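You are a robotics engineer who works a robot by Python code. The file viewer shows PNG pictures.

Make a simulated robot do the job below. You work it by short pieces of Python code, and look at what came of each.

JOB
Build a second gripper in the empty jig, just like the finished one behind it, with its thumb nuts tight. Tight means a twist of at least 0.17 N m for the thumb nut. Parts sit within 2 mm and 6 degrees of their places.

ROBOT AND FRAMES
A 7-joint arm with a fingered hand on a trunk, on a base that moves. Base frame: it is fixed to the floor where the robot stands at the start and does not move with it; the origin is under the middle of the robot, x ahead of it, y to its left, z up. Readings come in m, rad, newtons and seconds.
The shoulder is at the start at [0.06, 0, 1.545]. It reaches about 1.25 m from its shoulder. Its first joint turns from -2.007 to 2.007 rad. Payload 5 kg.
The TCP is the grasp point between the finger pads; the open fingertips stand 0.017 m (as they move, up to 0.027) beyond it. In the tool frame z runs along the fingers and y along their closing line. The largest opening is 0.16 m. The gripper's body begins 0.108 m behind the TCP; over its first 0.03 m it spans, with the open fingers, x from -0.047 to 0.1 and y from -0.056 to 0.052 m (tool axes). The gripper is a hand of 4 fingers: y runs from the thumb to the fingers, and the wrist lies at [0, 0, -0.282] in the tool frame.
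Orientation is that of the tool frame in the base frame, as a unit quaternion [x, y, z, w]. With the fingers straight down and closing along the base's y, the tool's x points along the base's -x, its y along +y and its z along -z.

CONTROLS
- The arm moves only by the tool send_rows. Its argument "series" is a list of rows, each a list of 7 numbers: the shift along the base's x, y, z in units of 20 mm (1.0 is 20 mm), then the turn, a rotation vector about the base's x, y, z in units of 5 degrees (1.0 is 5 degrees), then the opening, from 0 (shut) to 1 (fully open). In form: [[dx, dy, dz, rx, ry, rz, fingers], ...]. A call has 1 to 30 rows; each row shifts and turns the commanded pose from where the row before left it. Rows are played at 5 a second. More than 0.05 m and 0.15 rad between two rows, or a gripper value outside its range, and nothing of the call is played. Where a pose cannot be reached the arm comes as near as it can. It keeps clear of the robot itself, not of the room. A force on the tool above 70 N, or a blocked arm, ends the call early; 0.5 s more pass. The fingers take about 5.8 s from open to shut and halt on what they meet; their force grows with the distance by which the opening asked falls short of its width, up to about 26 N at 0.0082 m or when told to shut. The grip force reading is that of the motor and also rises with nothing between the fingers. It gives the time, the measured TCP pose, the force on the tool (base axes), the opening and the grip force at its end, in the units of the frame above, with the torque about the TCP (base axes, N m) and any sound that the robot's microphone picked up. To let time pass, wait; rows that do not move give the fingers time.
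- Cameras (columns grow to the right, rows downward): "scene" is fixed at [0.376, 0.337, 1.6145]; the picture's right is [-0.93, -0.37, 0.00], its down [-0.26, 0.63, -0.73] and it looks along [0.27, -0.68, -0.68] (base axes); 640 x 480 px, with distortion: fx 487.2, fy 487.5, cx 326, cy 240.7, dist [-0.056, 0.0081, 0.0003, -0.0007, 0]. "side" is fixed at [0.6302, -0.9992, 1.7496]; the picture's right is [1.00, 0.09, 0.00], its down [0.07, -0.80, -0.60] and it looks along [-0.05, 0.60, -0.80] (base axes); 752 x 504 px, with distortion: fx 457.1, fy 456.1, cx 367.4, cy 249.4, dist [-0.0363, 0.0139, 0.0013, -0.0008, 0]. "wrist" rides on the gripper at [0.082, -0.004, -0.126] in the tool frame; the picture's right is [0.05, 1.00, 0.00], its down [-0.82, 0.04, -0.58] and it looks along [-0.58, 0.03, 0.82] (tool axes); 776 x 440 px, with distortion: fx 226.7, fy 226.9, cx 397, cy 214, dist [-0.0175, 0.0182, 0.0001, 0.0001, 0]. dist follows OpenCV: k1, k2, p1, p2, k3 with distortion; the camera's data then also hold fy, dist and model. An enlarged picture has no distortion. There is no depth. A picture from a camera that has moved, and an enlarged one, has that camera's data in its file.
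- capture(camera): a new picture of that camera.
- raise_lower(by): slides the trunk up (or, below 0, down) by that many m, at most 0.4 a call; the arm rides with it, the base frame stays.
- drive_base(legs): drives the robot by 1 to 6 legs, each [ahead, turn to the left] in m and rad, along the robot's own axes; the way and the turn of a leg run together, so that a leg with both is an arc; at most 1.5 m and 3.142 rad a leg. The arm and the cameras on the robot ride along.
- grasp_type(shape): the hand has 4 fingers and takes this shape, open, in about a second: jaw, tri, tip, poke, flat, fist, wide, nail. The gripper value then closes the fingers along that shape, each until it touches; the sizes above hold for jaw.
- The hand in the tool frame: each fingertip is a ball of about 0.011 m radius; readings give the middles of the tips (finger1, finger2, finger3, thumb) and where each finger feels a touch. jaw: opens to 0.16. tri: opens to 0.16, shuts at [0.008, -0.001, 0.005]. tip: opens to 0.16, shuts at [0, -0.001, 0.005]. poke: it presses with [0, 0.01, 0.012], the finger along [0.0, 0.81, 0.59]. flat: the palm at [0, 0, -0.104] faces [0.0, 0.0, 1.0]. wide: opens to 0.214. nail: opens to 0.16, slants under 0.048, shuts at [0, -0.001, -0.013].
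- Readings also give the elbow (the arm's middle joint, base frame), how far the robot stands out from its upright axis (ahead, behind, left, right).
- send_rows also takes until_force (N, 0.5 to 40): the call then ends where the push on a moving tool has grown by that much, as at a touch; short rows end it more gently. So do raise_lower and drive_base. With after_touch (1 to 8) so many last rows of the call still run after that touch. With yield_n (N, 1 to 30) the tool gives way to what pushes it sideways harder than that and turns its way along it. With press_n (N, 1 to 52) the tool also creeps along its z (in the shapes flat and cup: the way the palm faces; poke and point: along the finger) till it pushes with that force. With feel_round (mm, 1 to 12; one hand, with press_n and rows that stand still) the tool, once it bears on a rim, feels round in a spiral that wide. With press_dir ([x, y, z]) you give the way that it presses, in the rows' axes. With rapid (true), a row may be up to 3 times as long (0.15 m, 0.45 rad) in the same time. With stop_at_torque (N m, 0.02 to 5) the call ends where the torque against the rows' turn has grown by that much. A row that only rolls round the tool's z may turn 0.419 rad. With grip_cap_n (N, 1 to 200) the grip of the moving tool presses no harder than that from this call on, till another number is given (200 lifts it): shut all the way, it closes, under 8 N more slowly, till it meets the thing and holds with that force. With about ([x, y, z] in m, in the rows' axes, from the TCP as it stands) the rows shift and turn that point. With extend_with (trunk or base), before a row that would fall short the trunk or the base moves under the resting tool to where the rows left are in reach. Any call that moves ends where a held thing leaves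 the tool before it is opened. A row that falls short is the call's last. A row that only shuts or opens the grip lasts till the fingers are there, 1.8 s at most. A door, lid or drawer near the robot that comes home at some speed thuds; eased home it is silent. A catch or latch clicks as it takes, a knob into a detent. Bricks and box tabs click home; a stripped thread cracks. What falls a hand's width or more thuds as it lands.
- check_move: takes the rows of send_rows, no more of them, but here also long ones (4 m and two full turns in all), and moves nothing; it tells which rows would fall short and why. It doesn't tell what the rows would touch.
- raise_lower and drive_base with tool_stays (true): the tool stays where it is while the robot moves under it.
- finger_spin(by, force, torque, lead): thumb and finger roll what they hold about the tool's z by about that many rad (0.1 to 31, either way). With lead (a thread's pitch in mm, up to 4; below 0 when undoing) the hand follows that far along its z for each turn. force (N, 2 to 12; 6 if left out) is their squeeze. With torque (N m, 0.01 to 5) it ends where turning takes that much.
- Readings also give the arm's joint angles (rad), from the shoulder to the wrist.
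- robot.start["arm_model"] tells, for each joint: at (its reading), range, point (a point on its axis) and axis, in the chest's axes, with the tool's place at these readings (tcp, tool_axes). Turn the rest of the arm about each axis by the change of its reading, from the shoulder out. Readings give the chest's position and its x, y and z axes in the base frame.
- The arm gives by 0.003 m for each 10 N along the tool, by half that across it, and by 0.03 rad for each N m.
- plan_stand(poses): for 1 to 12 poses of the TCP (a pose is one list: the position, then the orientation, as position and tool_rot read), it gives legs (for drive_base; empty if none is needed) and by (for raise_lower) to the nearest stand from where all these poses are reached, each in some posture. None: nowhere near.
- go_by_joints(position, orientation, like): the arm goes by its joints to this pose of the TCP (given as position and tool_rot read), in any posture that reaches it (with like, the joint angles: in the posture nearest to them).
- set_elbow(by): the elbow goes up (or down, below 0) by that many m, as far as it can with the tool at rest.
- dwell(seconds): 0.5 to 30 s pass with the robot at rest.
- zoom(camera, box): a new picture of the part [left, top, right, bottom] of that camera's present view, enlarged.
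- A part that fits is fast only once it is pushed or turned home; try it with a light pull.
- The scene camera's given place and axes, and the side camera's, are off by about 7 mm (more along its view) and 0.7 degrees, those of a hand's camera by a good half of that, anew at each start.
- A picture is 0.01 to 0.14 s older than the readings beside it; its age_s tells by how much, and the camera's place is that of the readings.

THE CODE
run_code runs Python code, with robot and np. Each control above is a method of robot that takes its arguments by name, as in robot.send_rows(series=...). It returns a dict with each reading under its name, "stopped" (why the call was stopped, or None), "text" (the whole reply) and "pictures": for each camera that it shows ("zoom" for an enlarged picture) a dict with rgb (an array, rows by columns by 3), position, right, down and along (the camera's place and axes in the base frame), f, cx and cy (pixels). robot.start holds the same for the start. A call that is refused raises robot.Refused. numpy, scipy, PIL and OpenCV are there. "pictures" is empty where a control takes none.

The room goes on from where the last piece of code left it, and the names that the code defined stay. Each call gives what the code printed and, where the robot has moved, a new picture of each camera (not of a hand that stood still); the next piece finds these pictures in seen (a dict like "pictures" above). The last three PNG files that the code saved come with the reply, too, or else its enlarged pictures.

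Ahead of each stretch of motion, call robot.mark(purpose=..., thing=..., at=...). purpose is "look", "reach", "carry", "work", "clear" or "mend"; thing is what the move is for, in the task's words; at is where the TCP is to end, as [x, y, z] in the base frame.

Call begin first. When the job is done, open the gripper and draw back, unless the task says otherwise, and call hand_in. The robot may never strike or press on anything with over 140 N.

Request:
begin()

```text
The code runs in /workdir/runs/start0.
time: 0.0
position: [0.2615, -0.6831, 1.1103]
tool_rot: [0.0, 1.0, 0.0, 0.0]
wrist_force: [0.1, 0.3, 0.1]
wrist_torque: [0.01, 0.02, 0.03]
opening: 0.16
finger_force: 0.1
shape: jaw
fingertips: [[0.03, 0.0895, 0.0072], [-0.0002, 0.0897, 0.0069], [-0.0297, 0.0902, 0.007], [-0.0012, -0.0918, 0.0043]]
joint angles: [1.576, 1.066, 0.417, 1.611, -0.667, 0.611, -2.361]
elbow: [0.0765, -0.4564, 1.7496]
trunk travel left (down, up): [-0.9, 0.09]
robot x, y, heading: [0.0015, 0.001, -0.001]
stands out: [0.331, 0.31, 0.35, 0.791]
chest position: [0.0004, 0.0004, 1.5448]
chest axes: [[1.0, 0.0, 0.0], [0.0, 1.0, 0.0003], [0.0, -0.0003, 1.0]]
at 0 s; pictures: scene, wrist, side
```

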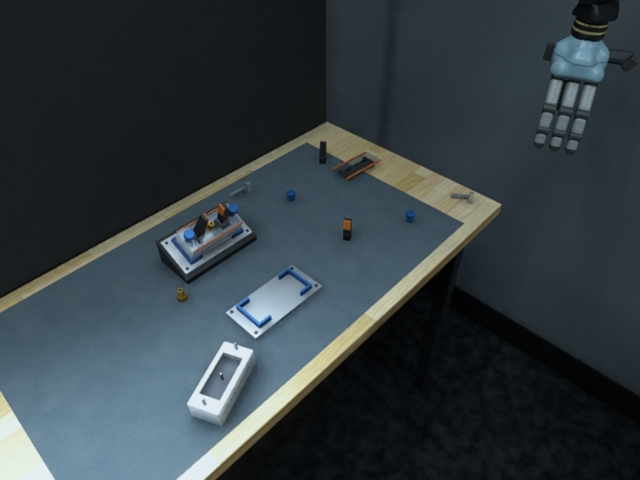

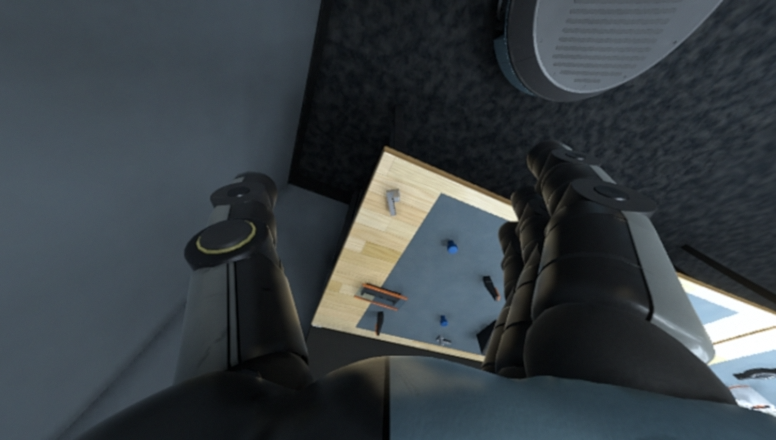

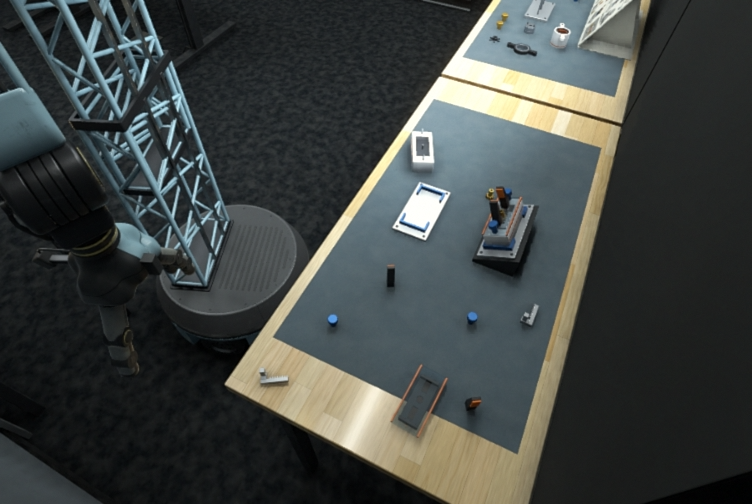

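```python
from PIL import Image
import cv2, json
print(robot.start.keys())
print(robot.start['arm_model'])
for k,v in robot.start['pictures'].items():
    print(k,{a:b for a,b in v.items() if a!='rgb'})
Z={}
def zoom(cam,box,name):
    r=robot.zoom(camera=cam,box=box)
    p=r['pictures']['zoom']; Z[name]=p
    Image.fromarray(p['rgb']).save(name+'.png')
    return p
p=zoom('scene',[150,185,270,290],'a1'); print({a:b for a,b in p.items() if a!='rgb'},p['rgb'].shape)
p=zoom('side',[455,175,565,285],'a2')
p=zoom('scene',[170,325,290,430],'a3')
```

```text
dict_keys(['stopped', 'text', 'time', 'position', 'tool_rot', 'wrist_force', 'wrist_torque', 'opening', 'finger_force', 'shape', 'fingertips', 'joint angles', 'elbow', 'trunk travel left (down, up)', 'robot x, y, heading', 'stands out', 'chest position', 'chest axes', 'pictures', 'arm_model'])
{'at': [1.57533, 1.06657, 0.41766, 1.61059, -0.66741, 0.61156, -2.36195], 'range': [[-1.95477, 1.95477], [-0.31416, 2.70526], [-2.56563, 2.56563], [0.03491, 2.56563], [-2.86234, 2.86234], [-2.00713, 2.00713], [-3.00197, 3.00197]], 'point': [[0.06, 0.0004, -0.0999], [0.06, 0.0004, 0.0001], [0.0594, -0.1307, 0.0725], [0.0754, -0.4558, 0.2068], [0.1354, -0.5546, 0.1055], [0.2619, -0.6826, -0.151], [0.2618, -0.6826, -0.221]], 'axis': [[0.0, -0.0003, -1.0], [1.0, -0.0046, 0.0], [-0.004, -0.8754, 0.4833], [0.9149, 0.1919, 0.3552], [0.4035, -0.4085, -0.8187], [0.7112, 0.703, -0.0003], [-0.0001, -0.0003, -1.0]], 'slides': [False, False, False, False, False, False, False], 'tcp': [0.2618, -0.6827, -0.4327], 'tool_axes': [[-1.0, -0.0001, 0.0001], [-0.0001, 1.0, -0.0003], [-0.0001, -0.0003, -1.0]]}
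scene {'position': array([0.376 , 0.337 , 1.6145]), 'right': array([-0.9277, -0.3732,  0.    ]), 'down': array([-0.2553,  0.6345, -0.7295]), 'along': array([ 0.2723, -0.6768, -0.6839]), 'f': 487.2, 'cx': 326.0, 'cy': 240.7, 'fy': 487.5, 'dist': array([-0.056 ,  0.0081,  0.0003, -0.0007,  0.    ]), 'model': 'radial', 'age_s': 0.097}
wrist {'position': array([ 0.18  , -0.6877,  1.235 ]), 'right': array([-0.0518,  0.9987, -0.    ]), 'down': array([0.8146, 0.0423, 0.5786]), 'along': array([ 0.5778,  0.0301, -0.8157]), 'f': 226.7, 'cx': 397.0, 'cy': 214.0, 'fy': 226.9, 'dist': array([-0.0175,  0.0182,  0.0001,  0.0001,  0.    ]), 'model': 'radial', 'age_s': 0.086}
side {'position': array([ 0.6302, -0.9992,  1.7496]), 'right': array([0.9962, 0.0866, 0.    ]), 'down': array([ 0.0693, -0.7971, -0.5998]), 'along': array([-0.0519,  0.5976, -0.8001]), 'f': 457.1, 'cx': 367.4, 'cy': 249.4, 'fy': 456.1, 'dist': array([-0.0363,  0.0139,  0.0013, -0.0008,  0.    ]), 'model': 'radial', 'age_s': 0.105}
{'position': array([0.376 , 0.337 , 1.6145]), 'right': array([-0.9277, -0.3732,  0.    ]), 'down': array([-0.2553,  0.6345, -0.7295]), 'along': array([ 0.2723, -0.6768, -0.6839]), 'f': 2211.8, 'cx': 849.5, 'cy': 254.8, 'age_s': 0.097} (480, 640, 3)
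at 0 s; pictures: a1.png, a2.png, a3.png
```

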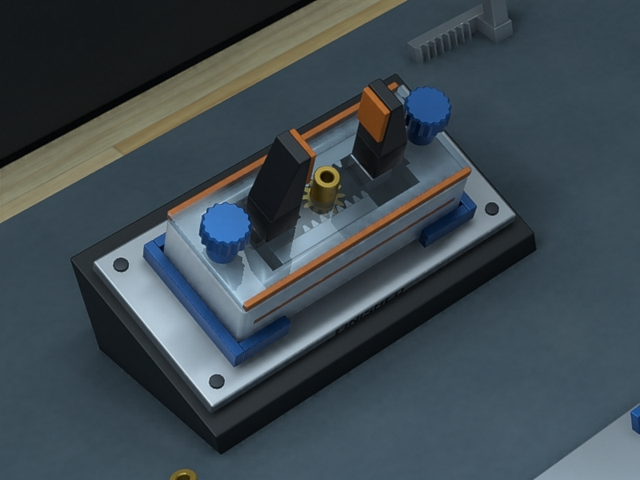

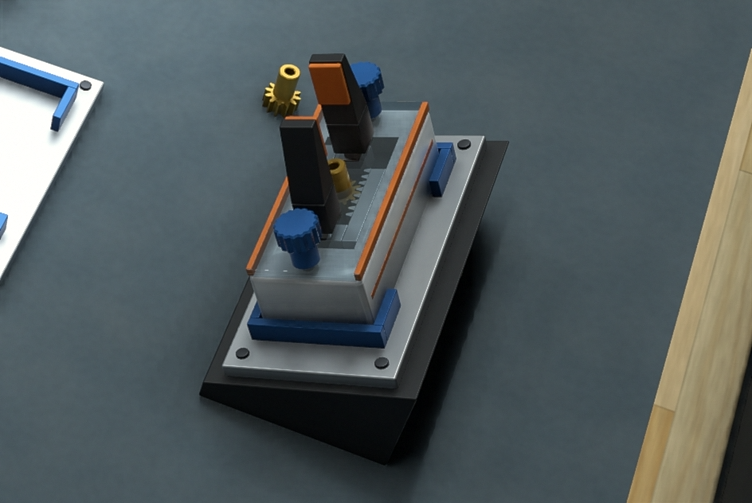

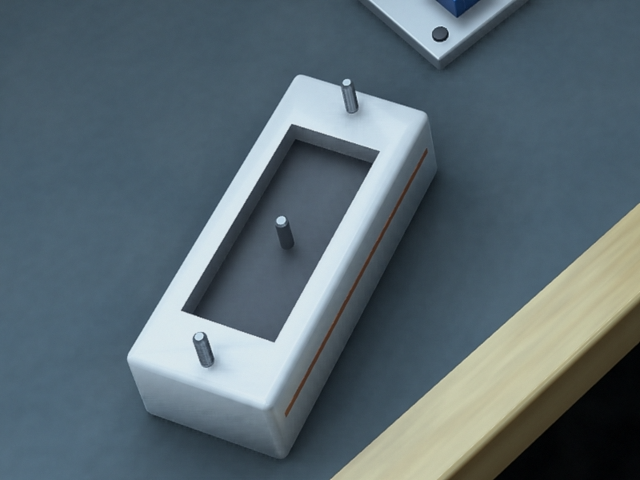

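```python
p=zoom('scene',[168,195,253,268],'a1')
p=zoom('side',[470,180,535,260],'a2')
p=zoom('scene',[215,255,335,345],'a3')
```

```text
at 0 s; pictures: a1.png, a2.png, a3.png
```

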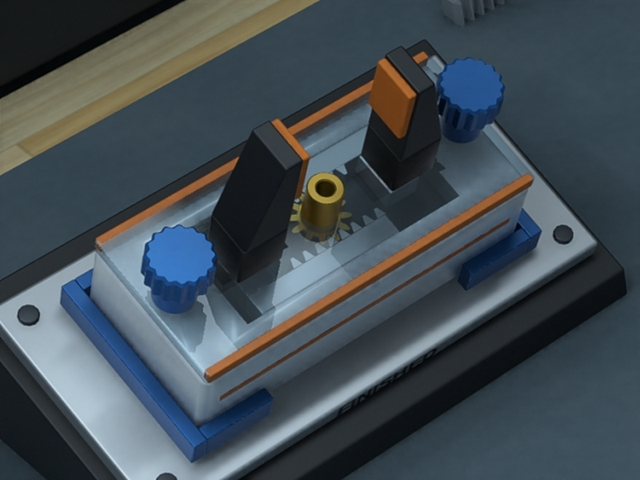

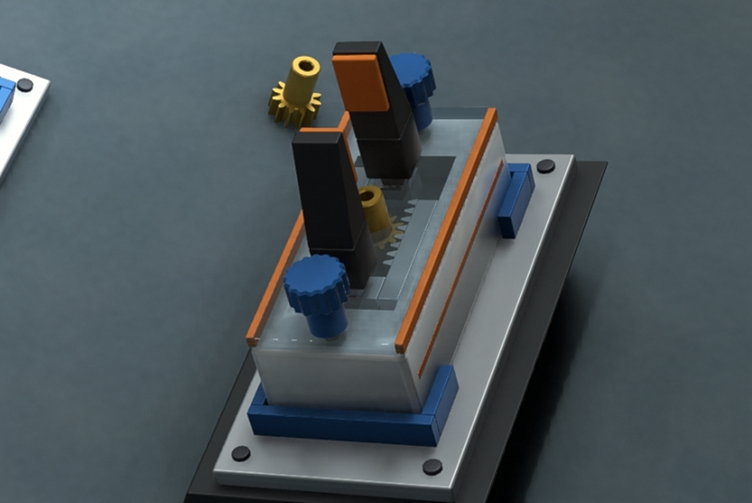

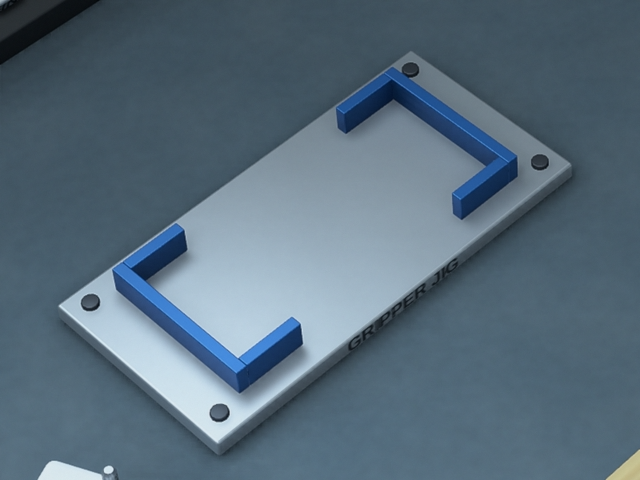

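```python
p=zoom('scene',[300,125,400,200],'b1')
p=zoom('scene',[215,160,315,235],'b2')
p=zoom('scene',[395,165,495,240],'b3')
```

```text
at 0 s; pictures: b1.png, b2.png, b3.png
```

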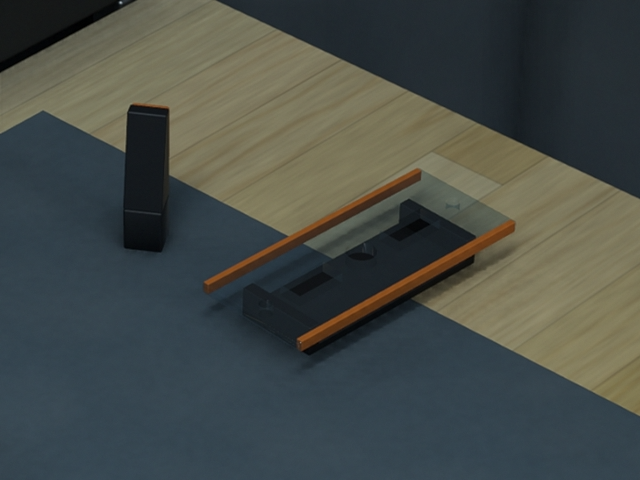

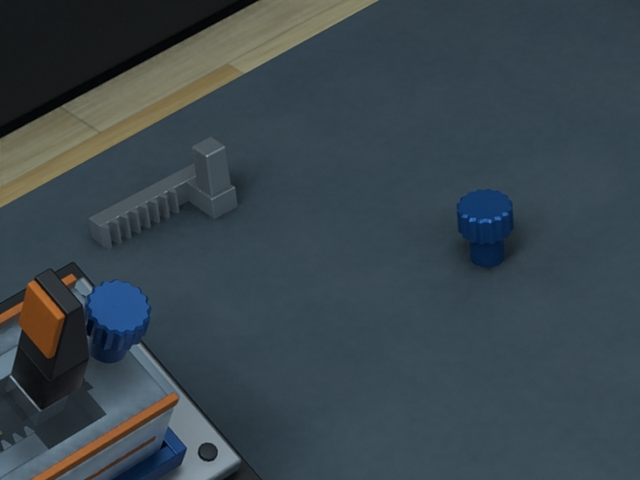

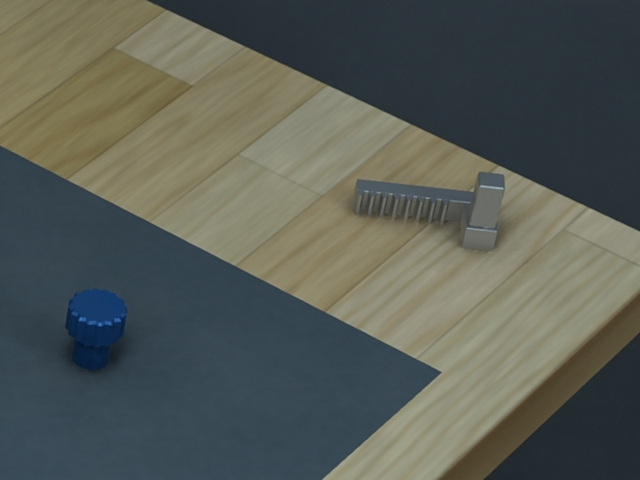

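```python
p=zoom('side',[375,355,500,440],'c1')
p=zoom('side',[450,280,560,350],'c2')
p=zoom('side',[240,305,360,395],'c3')
```

```text
at 0 s; pictures: c1.png, c2.png, c3.png
```

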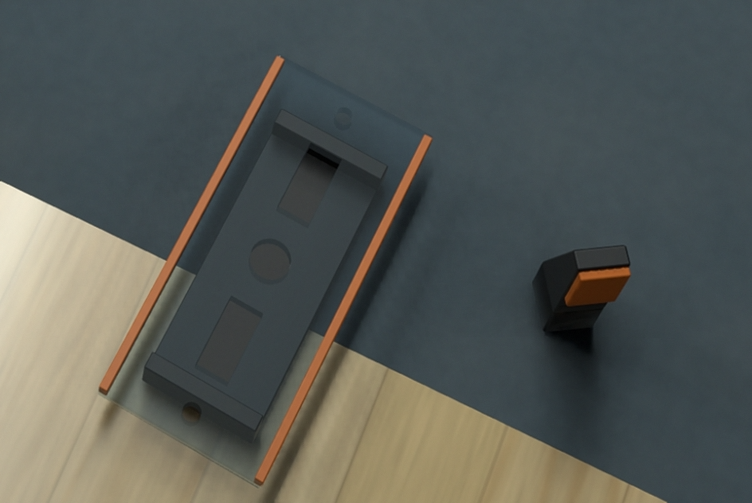

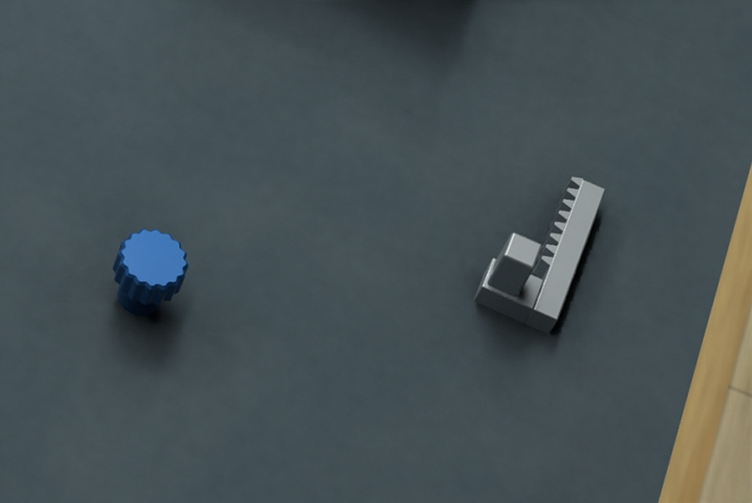

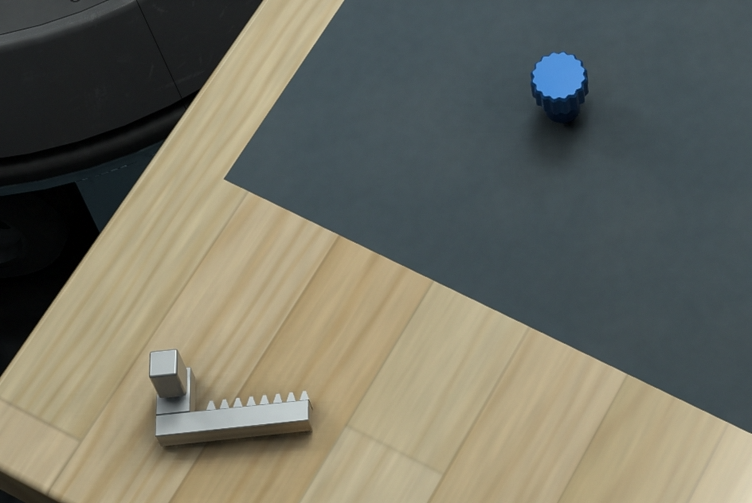

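```python
p=zoom('side',[385,120,465,180],'d1')
p=zoom('side',[375,175,475,245],'d2')
p=zoom('side',[360,255,420,295],'d3')
```

```text
at 0 s; pictures: d1.png, d2.png, d3.png
```

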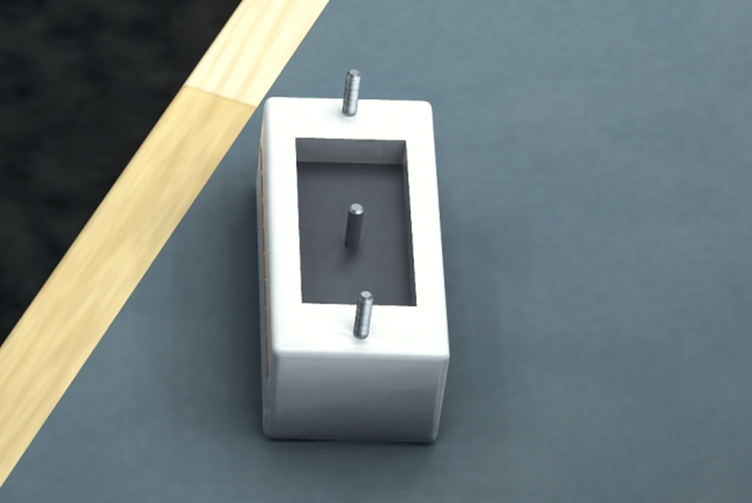

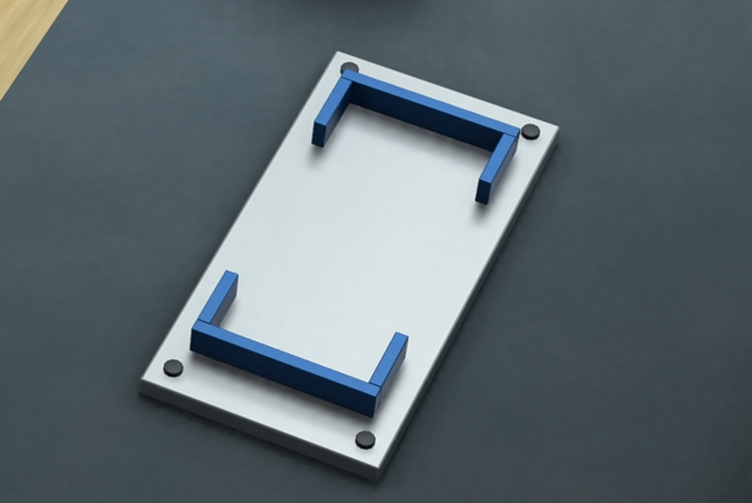

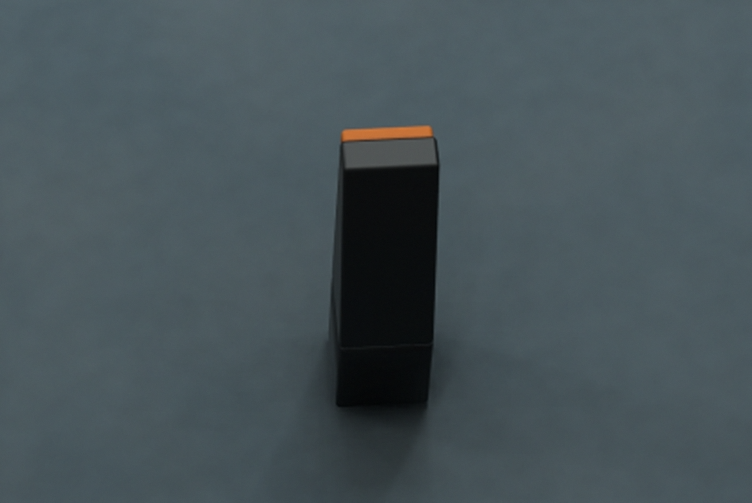

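```python
p=zoom('scene',[320,208,376,250],'e1')
p=zoom('scene',[155,275,211,317],'e2')
p=zoom('scene',[480,20,640,165],'e3')
```

```text
at 0 s; pictures: e1.png, e2.png, e3.png
```

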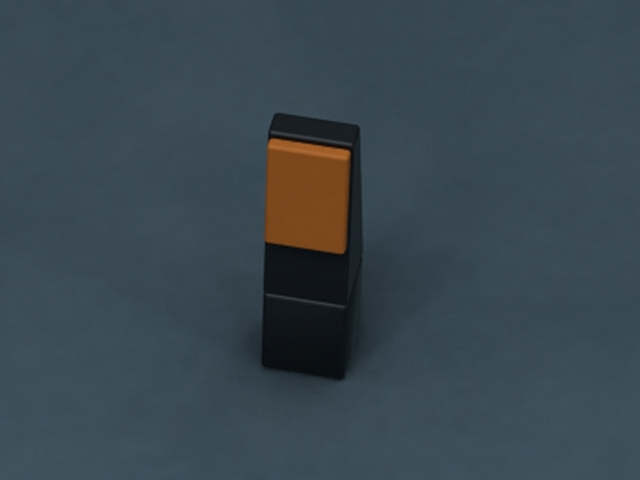

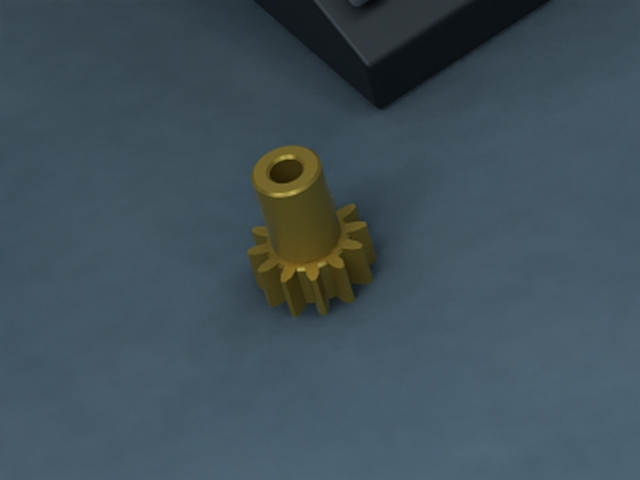

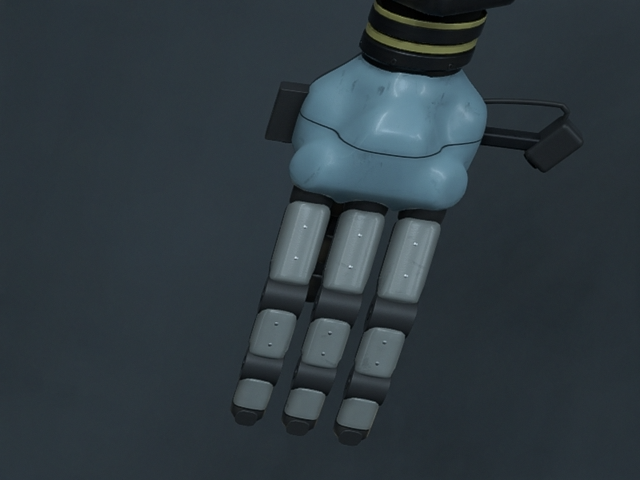

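```python
from scipy.spatial.transform import Rotation as Rot
from scipy.optimize import least_squares
np.set_printoptions(precision=4,suppress=True,linewidth=160)
def camR(p):
    R=np.array([p['right'],p['down'],p['along']]).T
    u,s,vt=np.linalg.svd(R); return u@vt
def normpt(p,uv):
    uv=np.array(uv,float)
    if 'dist' in p and p.get('dist') is not None:
        K=np.array([[p['f'],0,p['cx']],[0,p.get('fy',p['f']),p['cy']],[0,0,1]])
        return cv2.undistortPoints(uv.reshape(1,1,2),K,np.array(p['dist'])).ravel()
    return np.array([(uv[0]-p['cx'])/p['f'],(uv[1]-p['cy'])/p.get('fy',p['f'])])
def ray0(p,uv):
    n=normpt(p,uv); d=camR(p)@np.array([n[0],n[1],1]); return np.array(p['position']),d/np.linalg.norm(d)
def tri_rays(rays):
    A=np.zeros((3,3));b=np.zeros(3)
    for o,d in rays:
        M=np.eye(3)-np.outer(d,d);A+=M;b+=M@o
    X=np.linalg.solve(A,b)
    return X,[np.linalg.norm((np.eye(3)-np.outer(d,d))@(X-o)) for o,d in rays]
Z['jigS']=Z['a3'];Z['jigD']=Z['d2'];Z['finS']=Z['a1'];Z['finD']=Z['a2']
zoom('scene',[170,325,290,430],'houS'); Z['houD']=Z['d1']
zoom('scene',[150,185,270,290],'finS2'); zoom('side',[455,175,565,285],'finD2')
M={'js1':[('jigS',(410.5,69)),('jigD',(365,439))],
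'js2':[('jigS',(540,161)),('jigD',(173.5,367))],
'js3':[('jigS',(90.5,301.5)),('jigD',(530.5,131))],
'js4':[('jigS',(219.5,411.5)),('jigD',(349.5,68))],
'hs1':[('houS',(347,82)),('houD',(365.5,295))],
'hs2':[('houS',(199.5,336)),('houD',(353.5,73))],
'hp':[('houS',(281,220)),('houD',(356.5,208))],
'nutA':[('b2',(485,206)),('c2',(152,258))],
'nutB':[('b3',(97,307)),('c3',(559,75))],
'postA':[('b2',(209,147)),('c2',(523,250))],
'postB':[('b3',(491,180)),('c3',(163.5,363))],
'pin':[('e2',(286.5,170)),('finD',(306,66))],
'fn1':[('finS',(471,82)),('finD',(316,275))],
'fs1':[('finS2',(120.5,264)),('finD2',(464,143.5))],
'fs2':[('finS2',(492,208)),('finD2',(242.5,352.5))],
'fpin':[('finS',(325,187)),('finD',(369.5,193.5))],
'cv1':[('b1',(206,284)),('c1',(428,136))],
'cv2':[('b1',(300,340)),('c1',(280,57))],
'cv3':[('b1',(513,221)),('c1',(103,389))],
'cv4':[('b1',(419.5,169.5)),('c1',(259.5,481))],
'mat':[('b3',(441,373)),('c3',(223.5,179))],
}
for k,v in M.items():
    X,e=tri_rays([ray0(Z[n],uv) for n,uv in v]); print(k,X,np.round(e[0]*2000,1))
```

```text
js1 [ 0.7068 -0.2919  0.8733] 0.8
js2 [ 0.6401 -0.2659  0.8739] 0.3
js3 [ 0.7653 -0.1422  0.8745] 1.5
js4 [ 0.6985 -0.116   0.8753] 0.9
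hs1 [ 0.6996 -0.0534  0.9234] 0.9
hs2 [0.6941 0.0573 0.9244] 0.9
hp [0.6971 0.002  0.9125] 0.9
nutA [ 0.8118 -0.5129  0.8864] 1.7
nutB [ 0.5179 -0.544   0.8872] 1.8
postA [ 0.9264 -0.5026  0.8904] 3.3
postB [ 0.3952 -0.6711  0.8907] 3.5
pin [ 0.8787 -0.1396  0.8925] 2.8
fn1 [ 0.8515 -0.3223  0.971 ] 2.8
fs1 [ 0.9582 -0.2174  0.9239] 3.4
fs2 [ 0.8394 -0.3437  0.8923] 2.4
fpin [ 0.8768 -0.2716  0.9598] 4.2
cv1 [ 0.7565 -0.6515  0.8785] 1.1
cv2 [ 0.7065 -0.628   0.8793] 0.6
cv3 [ 0.6525 -0.7437  0.8779] 0.1
cv4 [ 0.7024 -0.7674  0.8774] 0.7
mat [ 0.3935 -0.5859  0.8617] 3.4
at 0 s; pictures: houS.png, finS2.png, finD2.png
```

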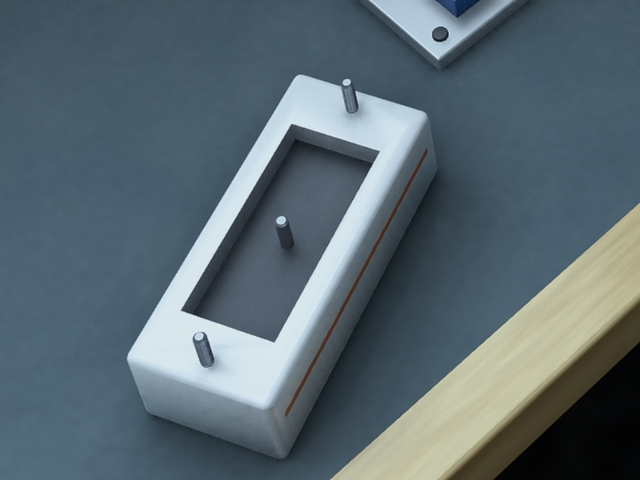

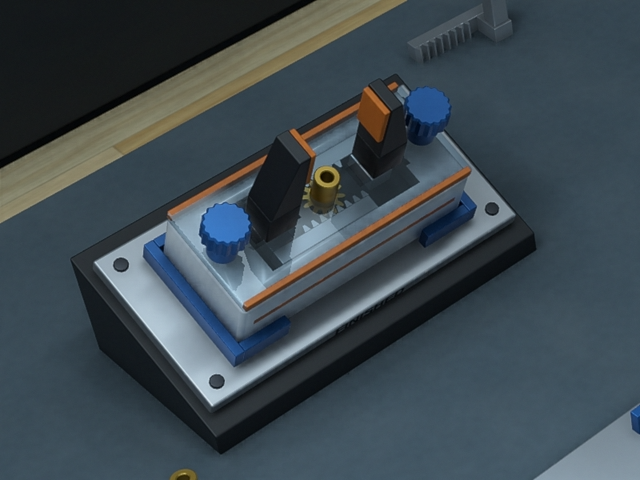

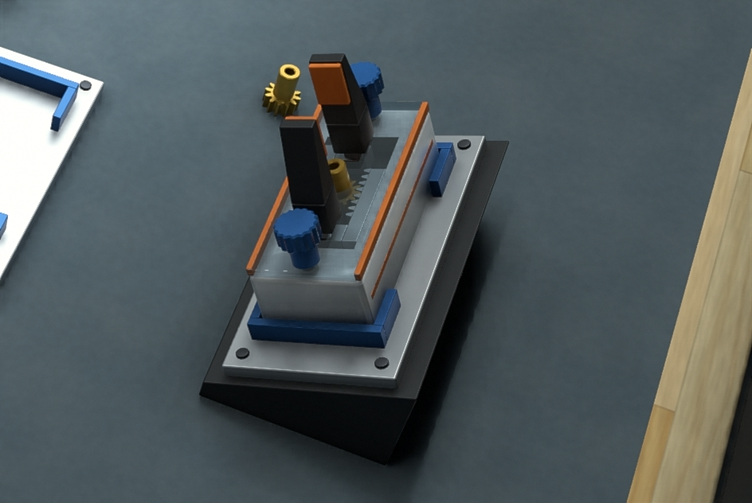

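```python
p=zoom('wrist',[360,135,520,265],'w0a'); print({a:b for a,b in p.items() if a!='rgb'})
p=zoom('wrist',[340,265,510,360],'w0b')
p=zoom('side',[20,215,240,385],'hand0')
```

```text
{'position': array([ 0.18  , -0.6877,  1.235 ]), 'right': array([-0.0518,  0.9987, -0.    ]), 'down': array([0.8146, 0.0423, 0.5786]), 'along': array([ 0.5778,  0.0301, -0.8157]), 'f': 769.3, 'cx': 241.2, 'cy': 268.9, 'age_s': 0.086}
at 0 s; pictures: w0a.png, w0b.png, hand0.png
```

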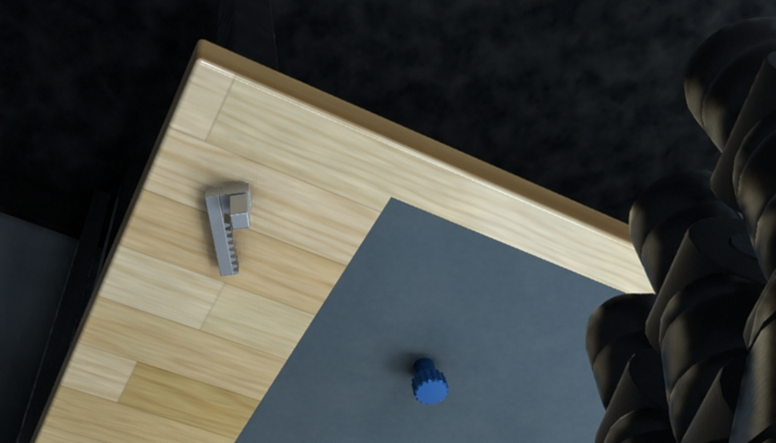

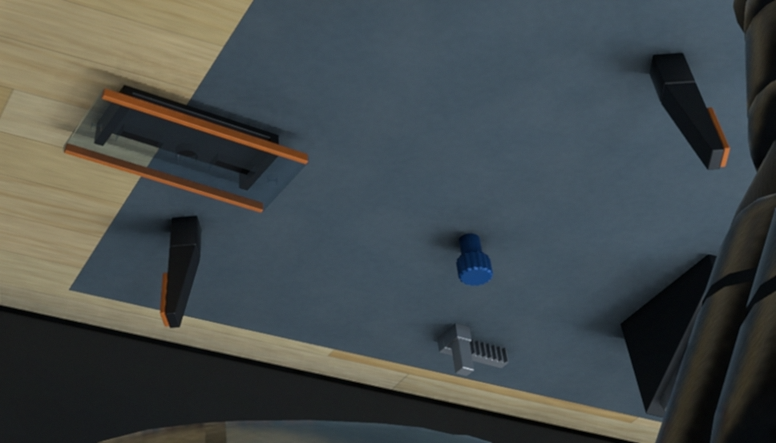

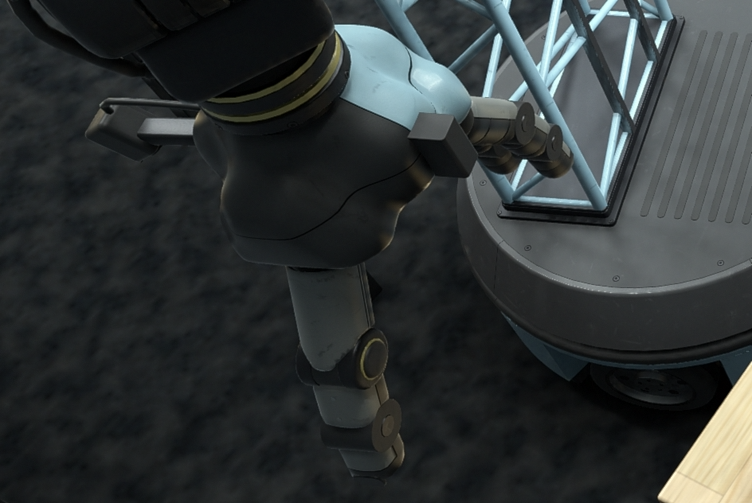

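```python
p=zoom('scene',[190,212,234,245],'finS3')
p=zoom('side',[484,200,529,230],'finD3')
p=zoom('wrist',[700,365,776,430],'w0c')
def enh(name,g=0.6,out=None):
    a=Z[name]['rgb'].astype(float)/255
    a=a**g
    Image.fromarray((a*255).astype(np.uint8)).save((out or name)+'.png')
enh('finS3',0.7);enh('finD3',0.7);enh('w0c',1)
```

```text
at 0 s; pictures: finS3.png, finD3.png, w0c.png
```

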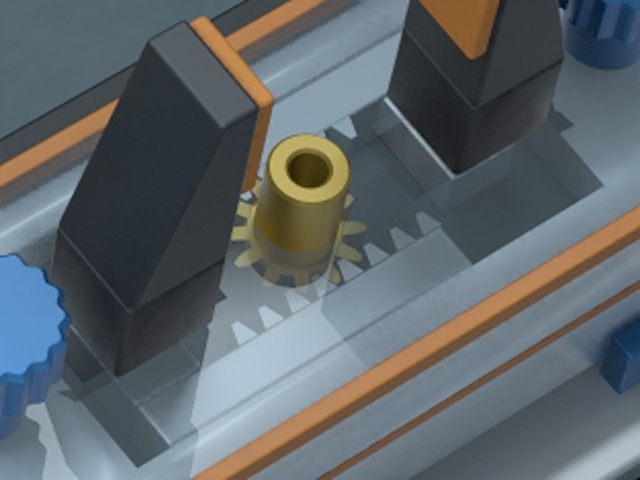

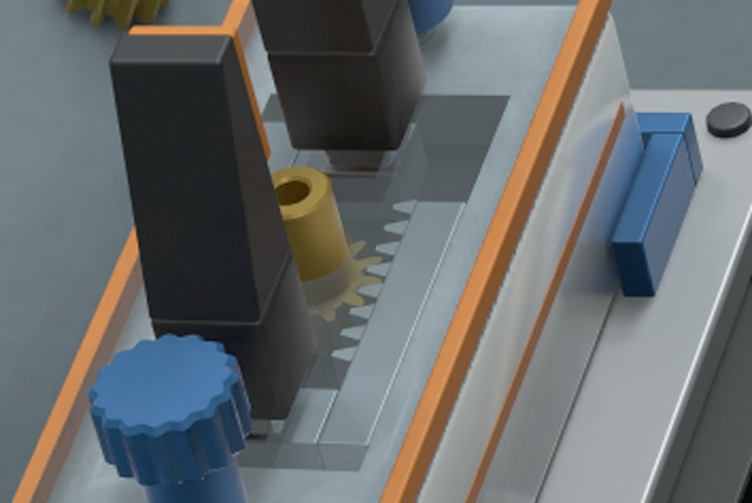

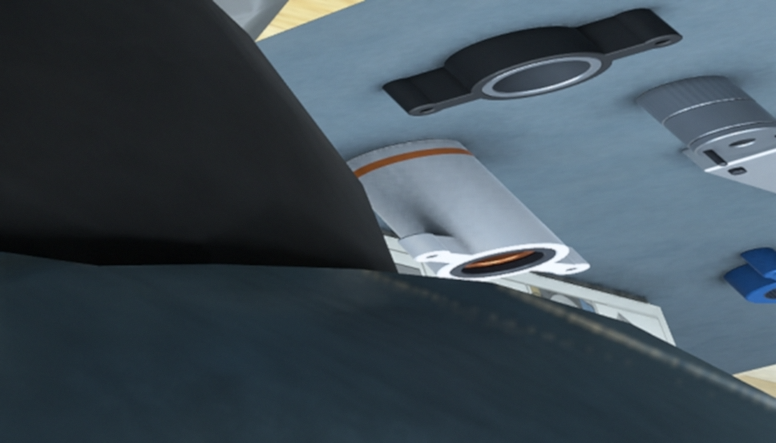

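```python
CAM0=robot.start['pictures']
def proj0(p,X):
    X=np.atleast_2d(X); c=(X-np.array(p['position']))@camR(p)
    K=np.array([[p['f'],0,p['cx']],[0,p.get('fy',p['f']),p['cy']],[0,0,1]])
    d=np.array(p['dist']) if p.get('dist') is not None else np.zeros(5)
    uv,_=cv2.projectPoints(c.reshape(-1,1,3),np.zeros(3),np.zeros(3),K,d)
    return uv.reshape(-1,2),c[:,2]
def zat(cam,X,width,name,g=0.75,save=True):
    "zoom on world point X, field 'width' in m"
    p=CAM0[cam] if cam!='wrist' else robot.capture(camera='wrist')['pictures']['wrist']
    uv,z=proj0(p,X); H,W=p['rgb'].shape[:2]
    w=width*p['f']/z[0]; h=w*H/W
    l=np.clip(uv[0,0]-w/2,0,max(0,W-w)); t=np.clip(uv[0,1]-h/2,0,max(0,H-h))
    r=robot.zoom(camera=cam,box=[int(round(l)),int(round(t)),int(min(W,round(l+w))),int(min(H,round(t+h)))])
    q=r['pictures']['zoom']; q['cam']=cam; q['tcp']=r.get('position'); q['rot']=r.get('tool_rot'); Z[name]=q
    if save: enh(name,g)
    return q
q=zat('side',[0.412,-0.678,0.875],0.09,'rBD'); print(q['tcp'],q['rot'])
zat('scene',[0.412,-0.678,0.875],0.09,'rBS');
zat('wrist',[0.412,-0.678,0.875],0.14,'rBW');
```

```text
None None
at 0 s; pictures: rBD.png, rBS.png, rBW.png
```

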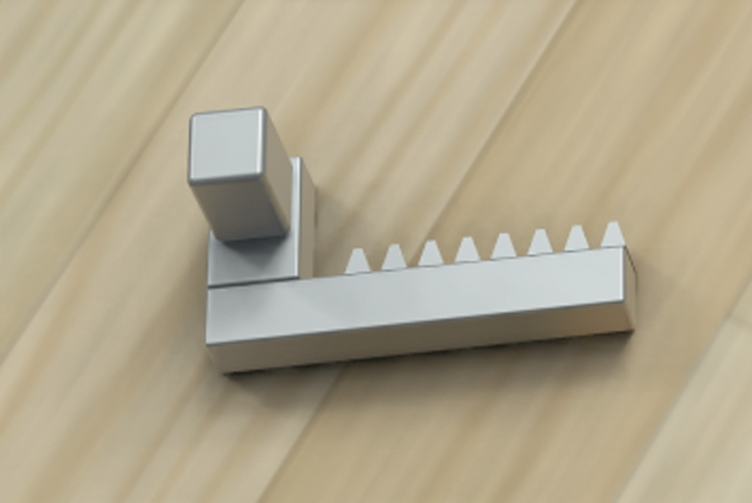

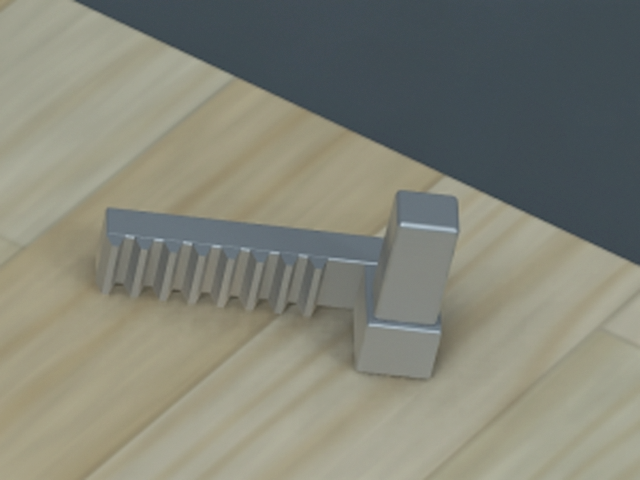

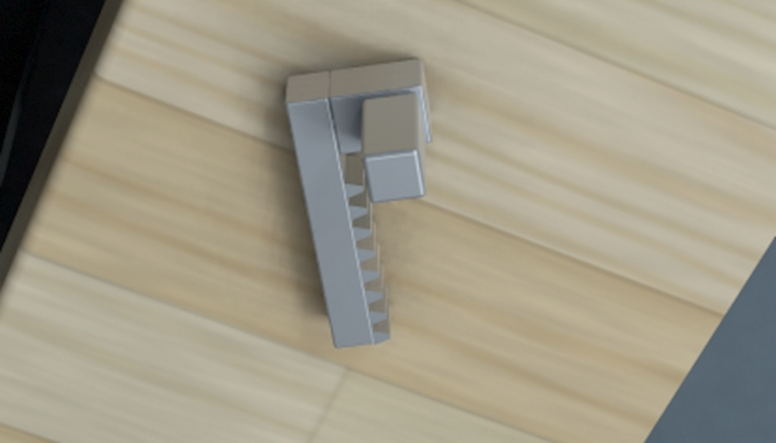

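```python
zat('side',[0.940,-0.490,0.875],0.11,'rAD');
zat('scene',[0.940,-0.490,0.875],0.09,'rAS');
zat('wrist',[0.940,-0.490,0.875],0.16,'rAW');
```

```text
at 0 s; pictures: rAD.png, rAS.png, rAW.png
```

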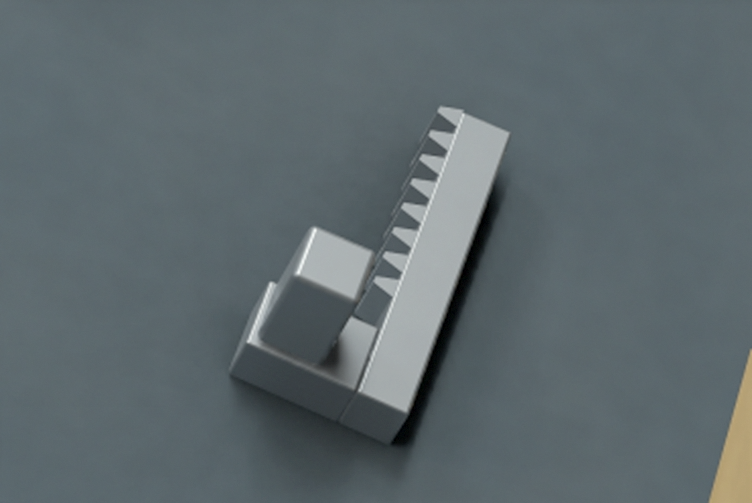

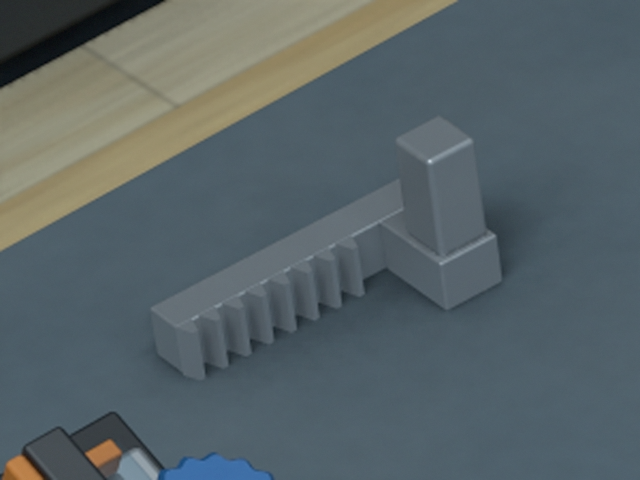

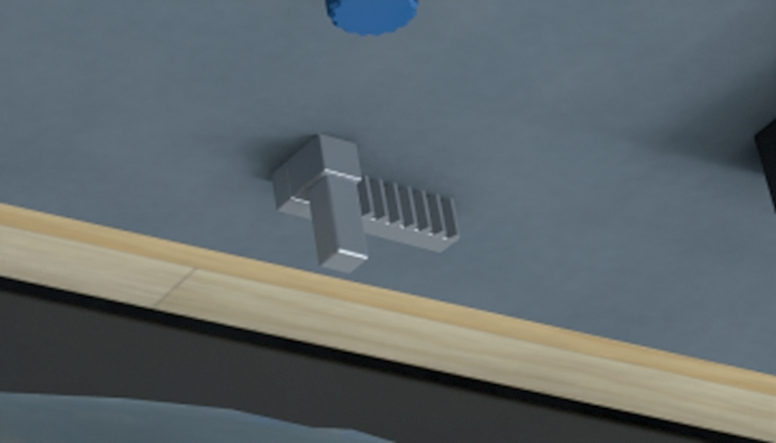

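```python
X,_=tri_rays([ray0(Z['b1'],(148,110)),ray0(Z['c1'],(602,257))]);print(X)
X2,_=tri_rays([ray0(Z['e1'],(315,130)),ray0(Z['d3'],(390,153))]);print(X2)
c=X-[0,0,0.025]
zat('side',c,0.10,'jAD',0.5);
zat('scene',c,0.10,'jAS',0.5);
zat('wrist',c,0.20,'jAW',0.5);
```

```text
[ 0.8035 -0.703   0.9209]
[ 0.6327 -0.4267  0.9241]
at 0 s; pictures: jAD.png, jAS.png, jAW.png
```

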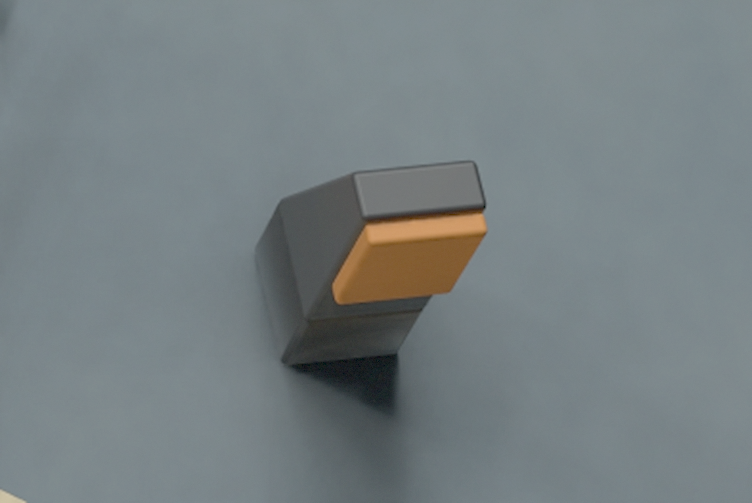

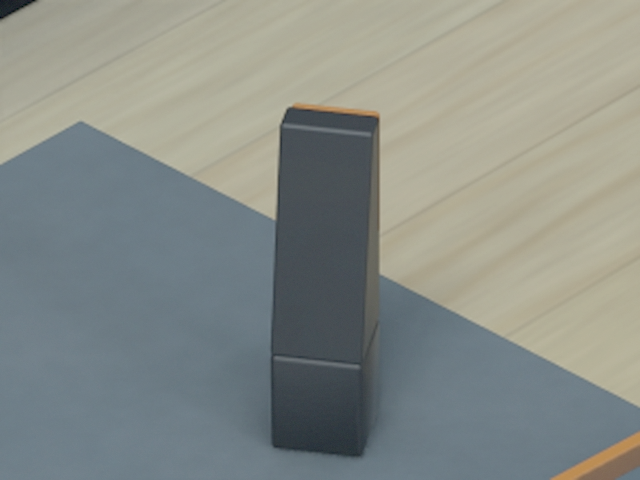

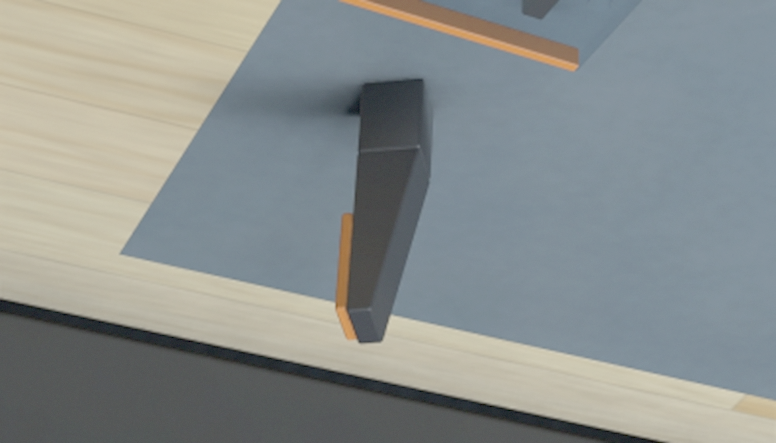

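```python
c=X2-[0,0,0.025]
zat('side',c,0.10,'jBD',0.5);
zat('scene',c,0.10,'jBS',0.5);
zat('wrist',c,0.20,'jBW',0.5);
```

```text
at 0 s; pictures: jBD.png, jBS.png, jBW.png
```

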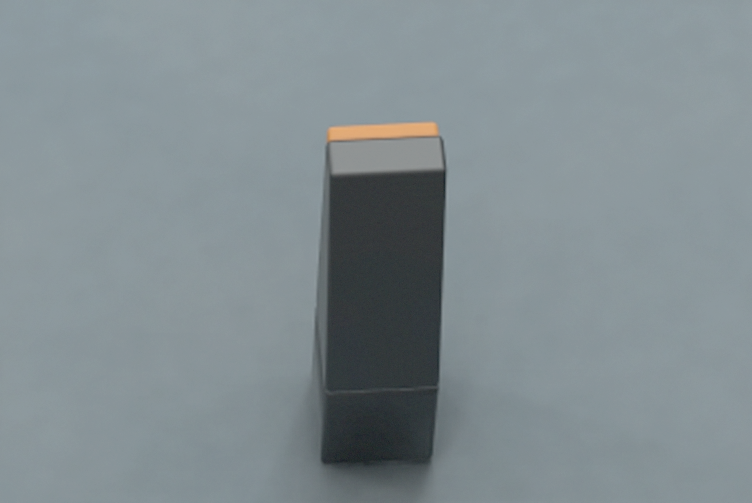

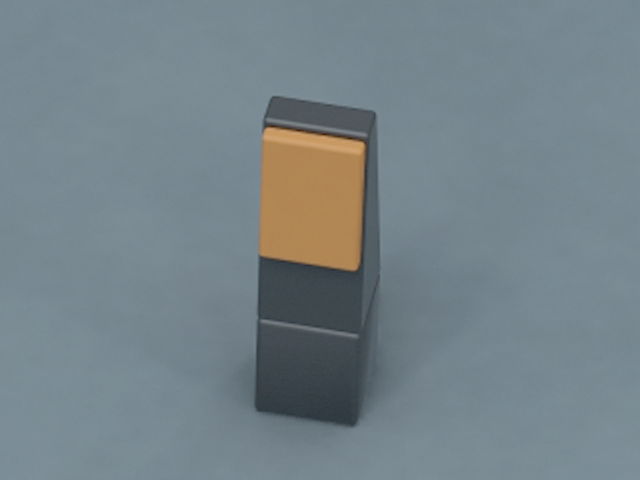

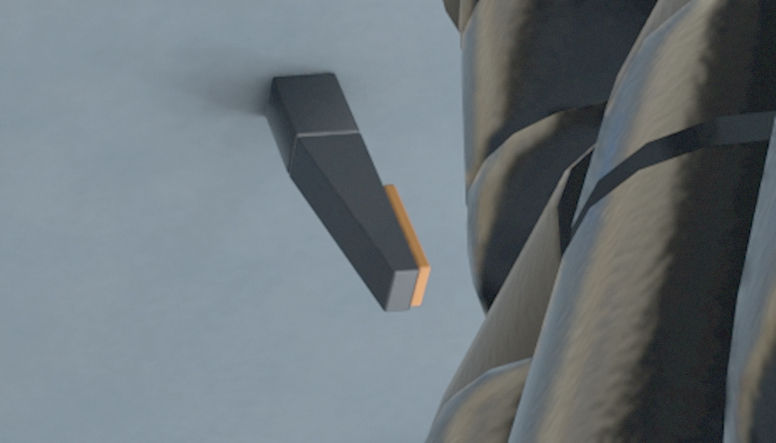

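```python
c=[0.7045,-0.6975,0.875]
zat('side',c,0.24,'cvD',0.6);
zat('scene',c,0.16,'cvS',0.6);
zat('wrist',c,0.20,'cvW',0.6);
```

```text
at 0 s; pictures: cvD.png, cvS.png, cvW.png
```

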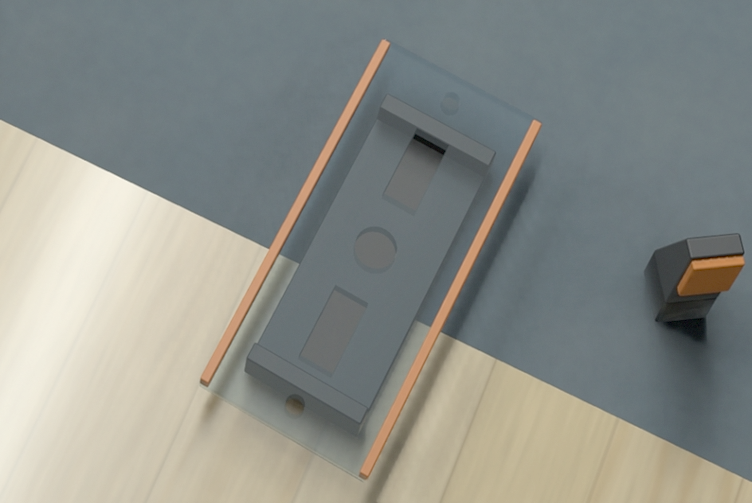

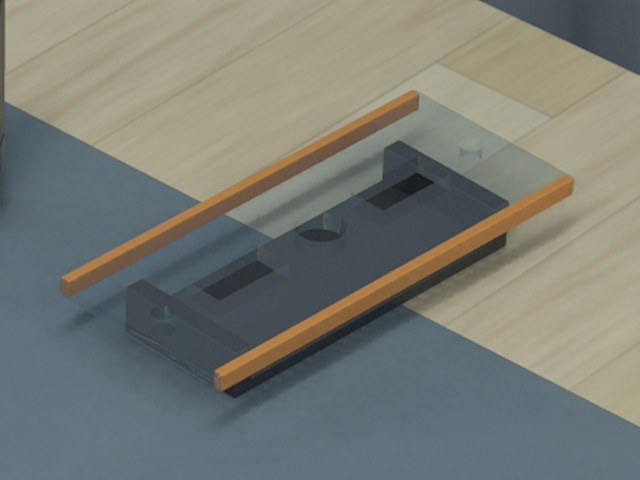

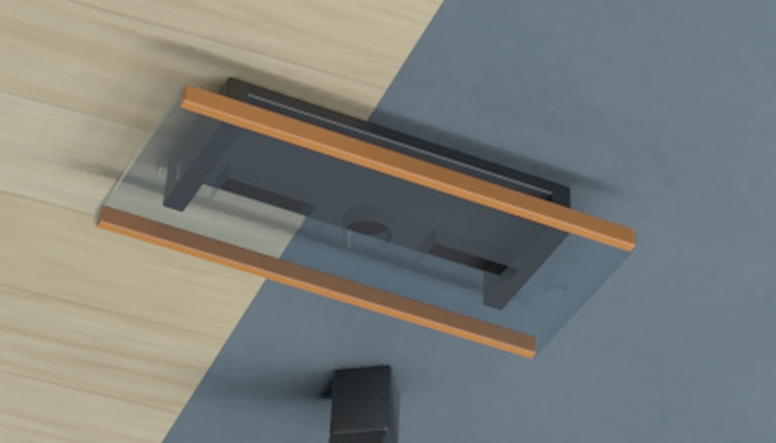

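```python
c=[0.8118,-0.5129,0.875]
zat('side',c,0.08,'nAD',0.7);
zat('scene',c,0.07,'nAS',0.7);
zat('wrist',c,0.12,'nAW',0.7);
```

```text
at 0 s; pictures: nAD.png, nAS.png, nAW.png
```

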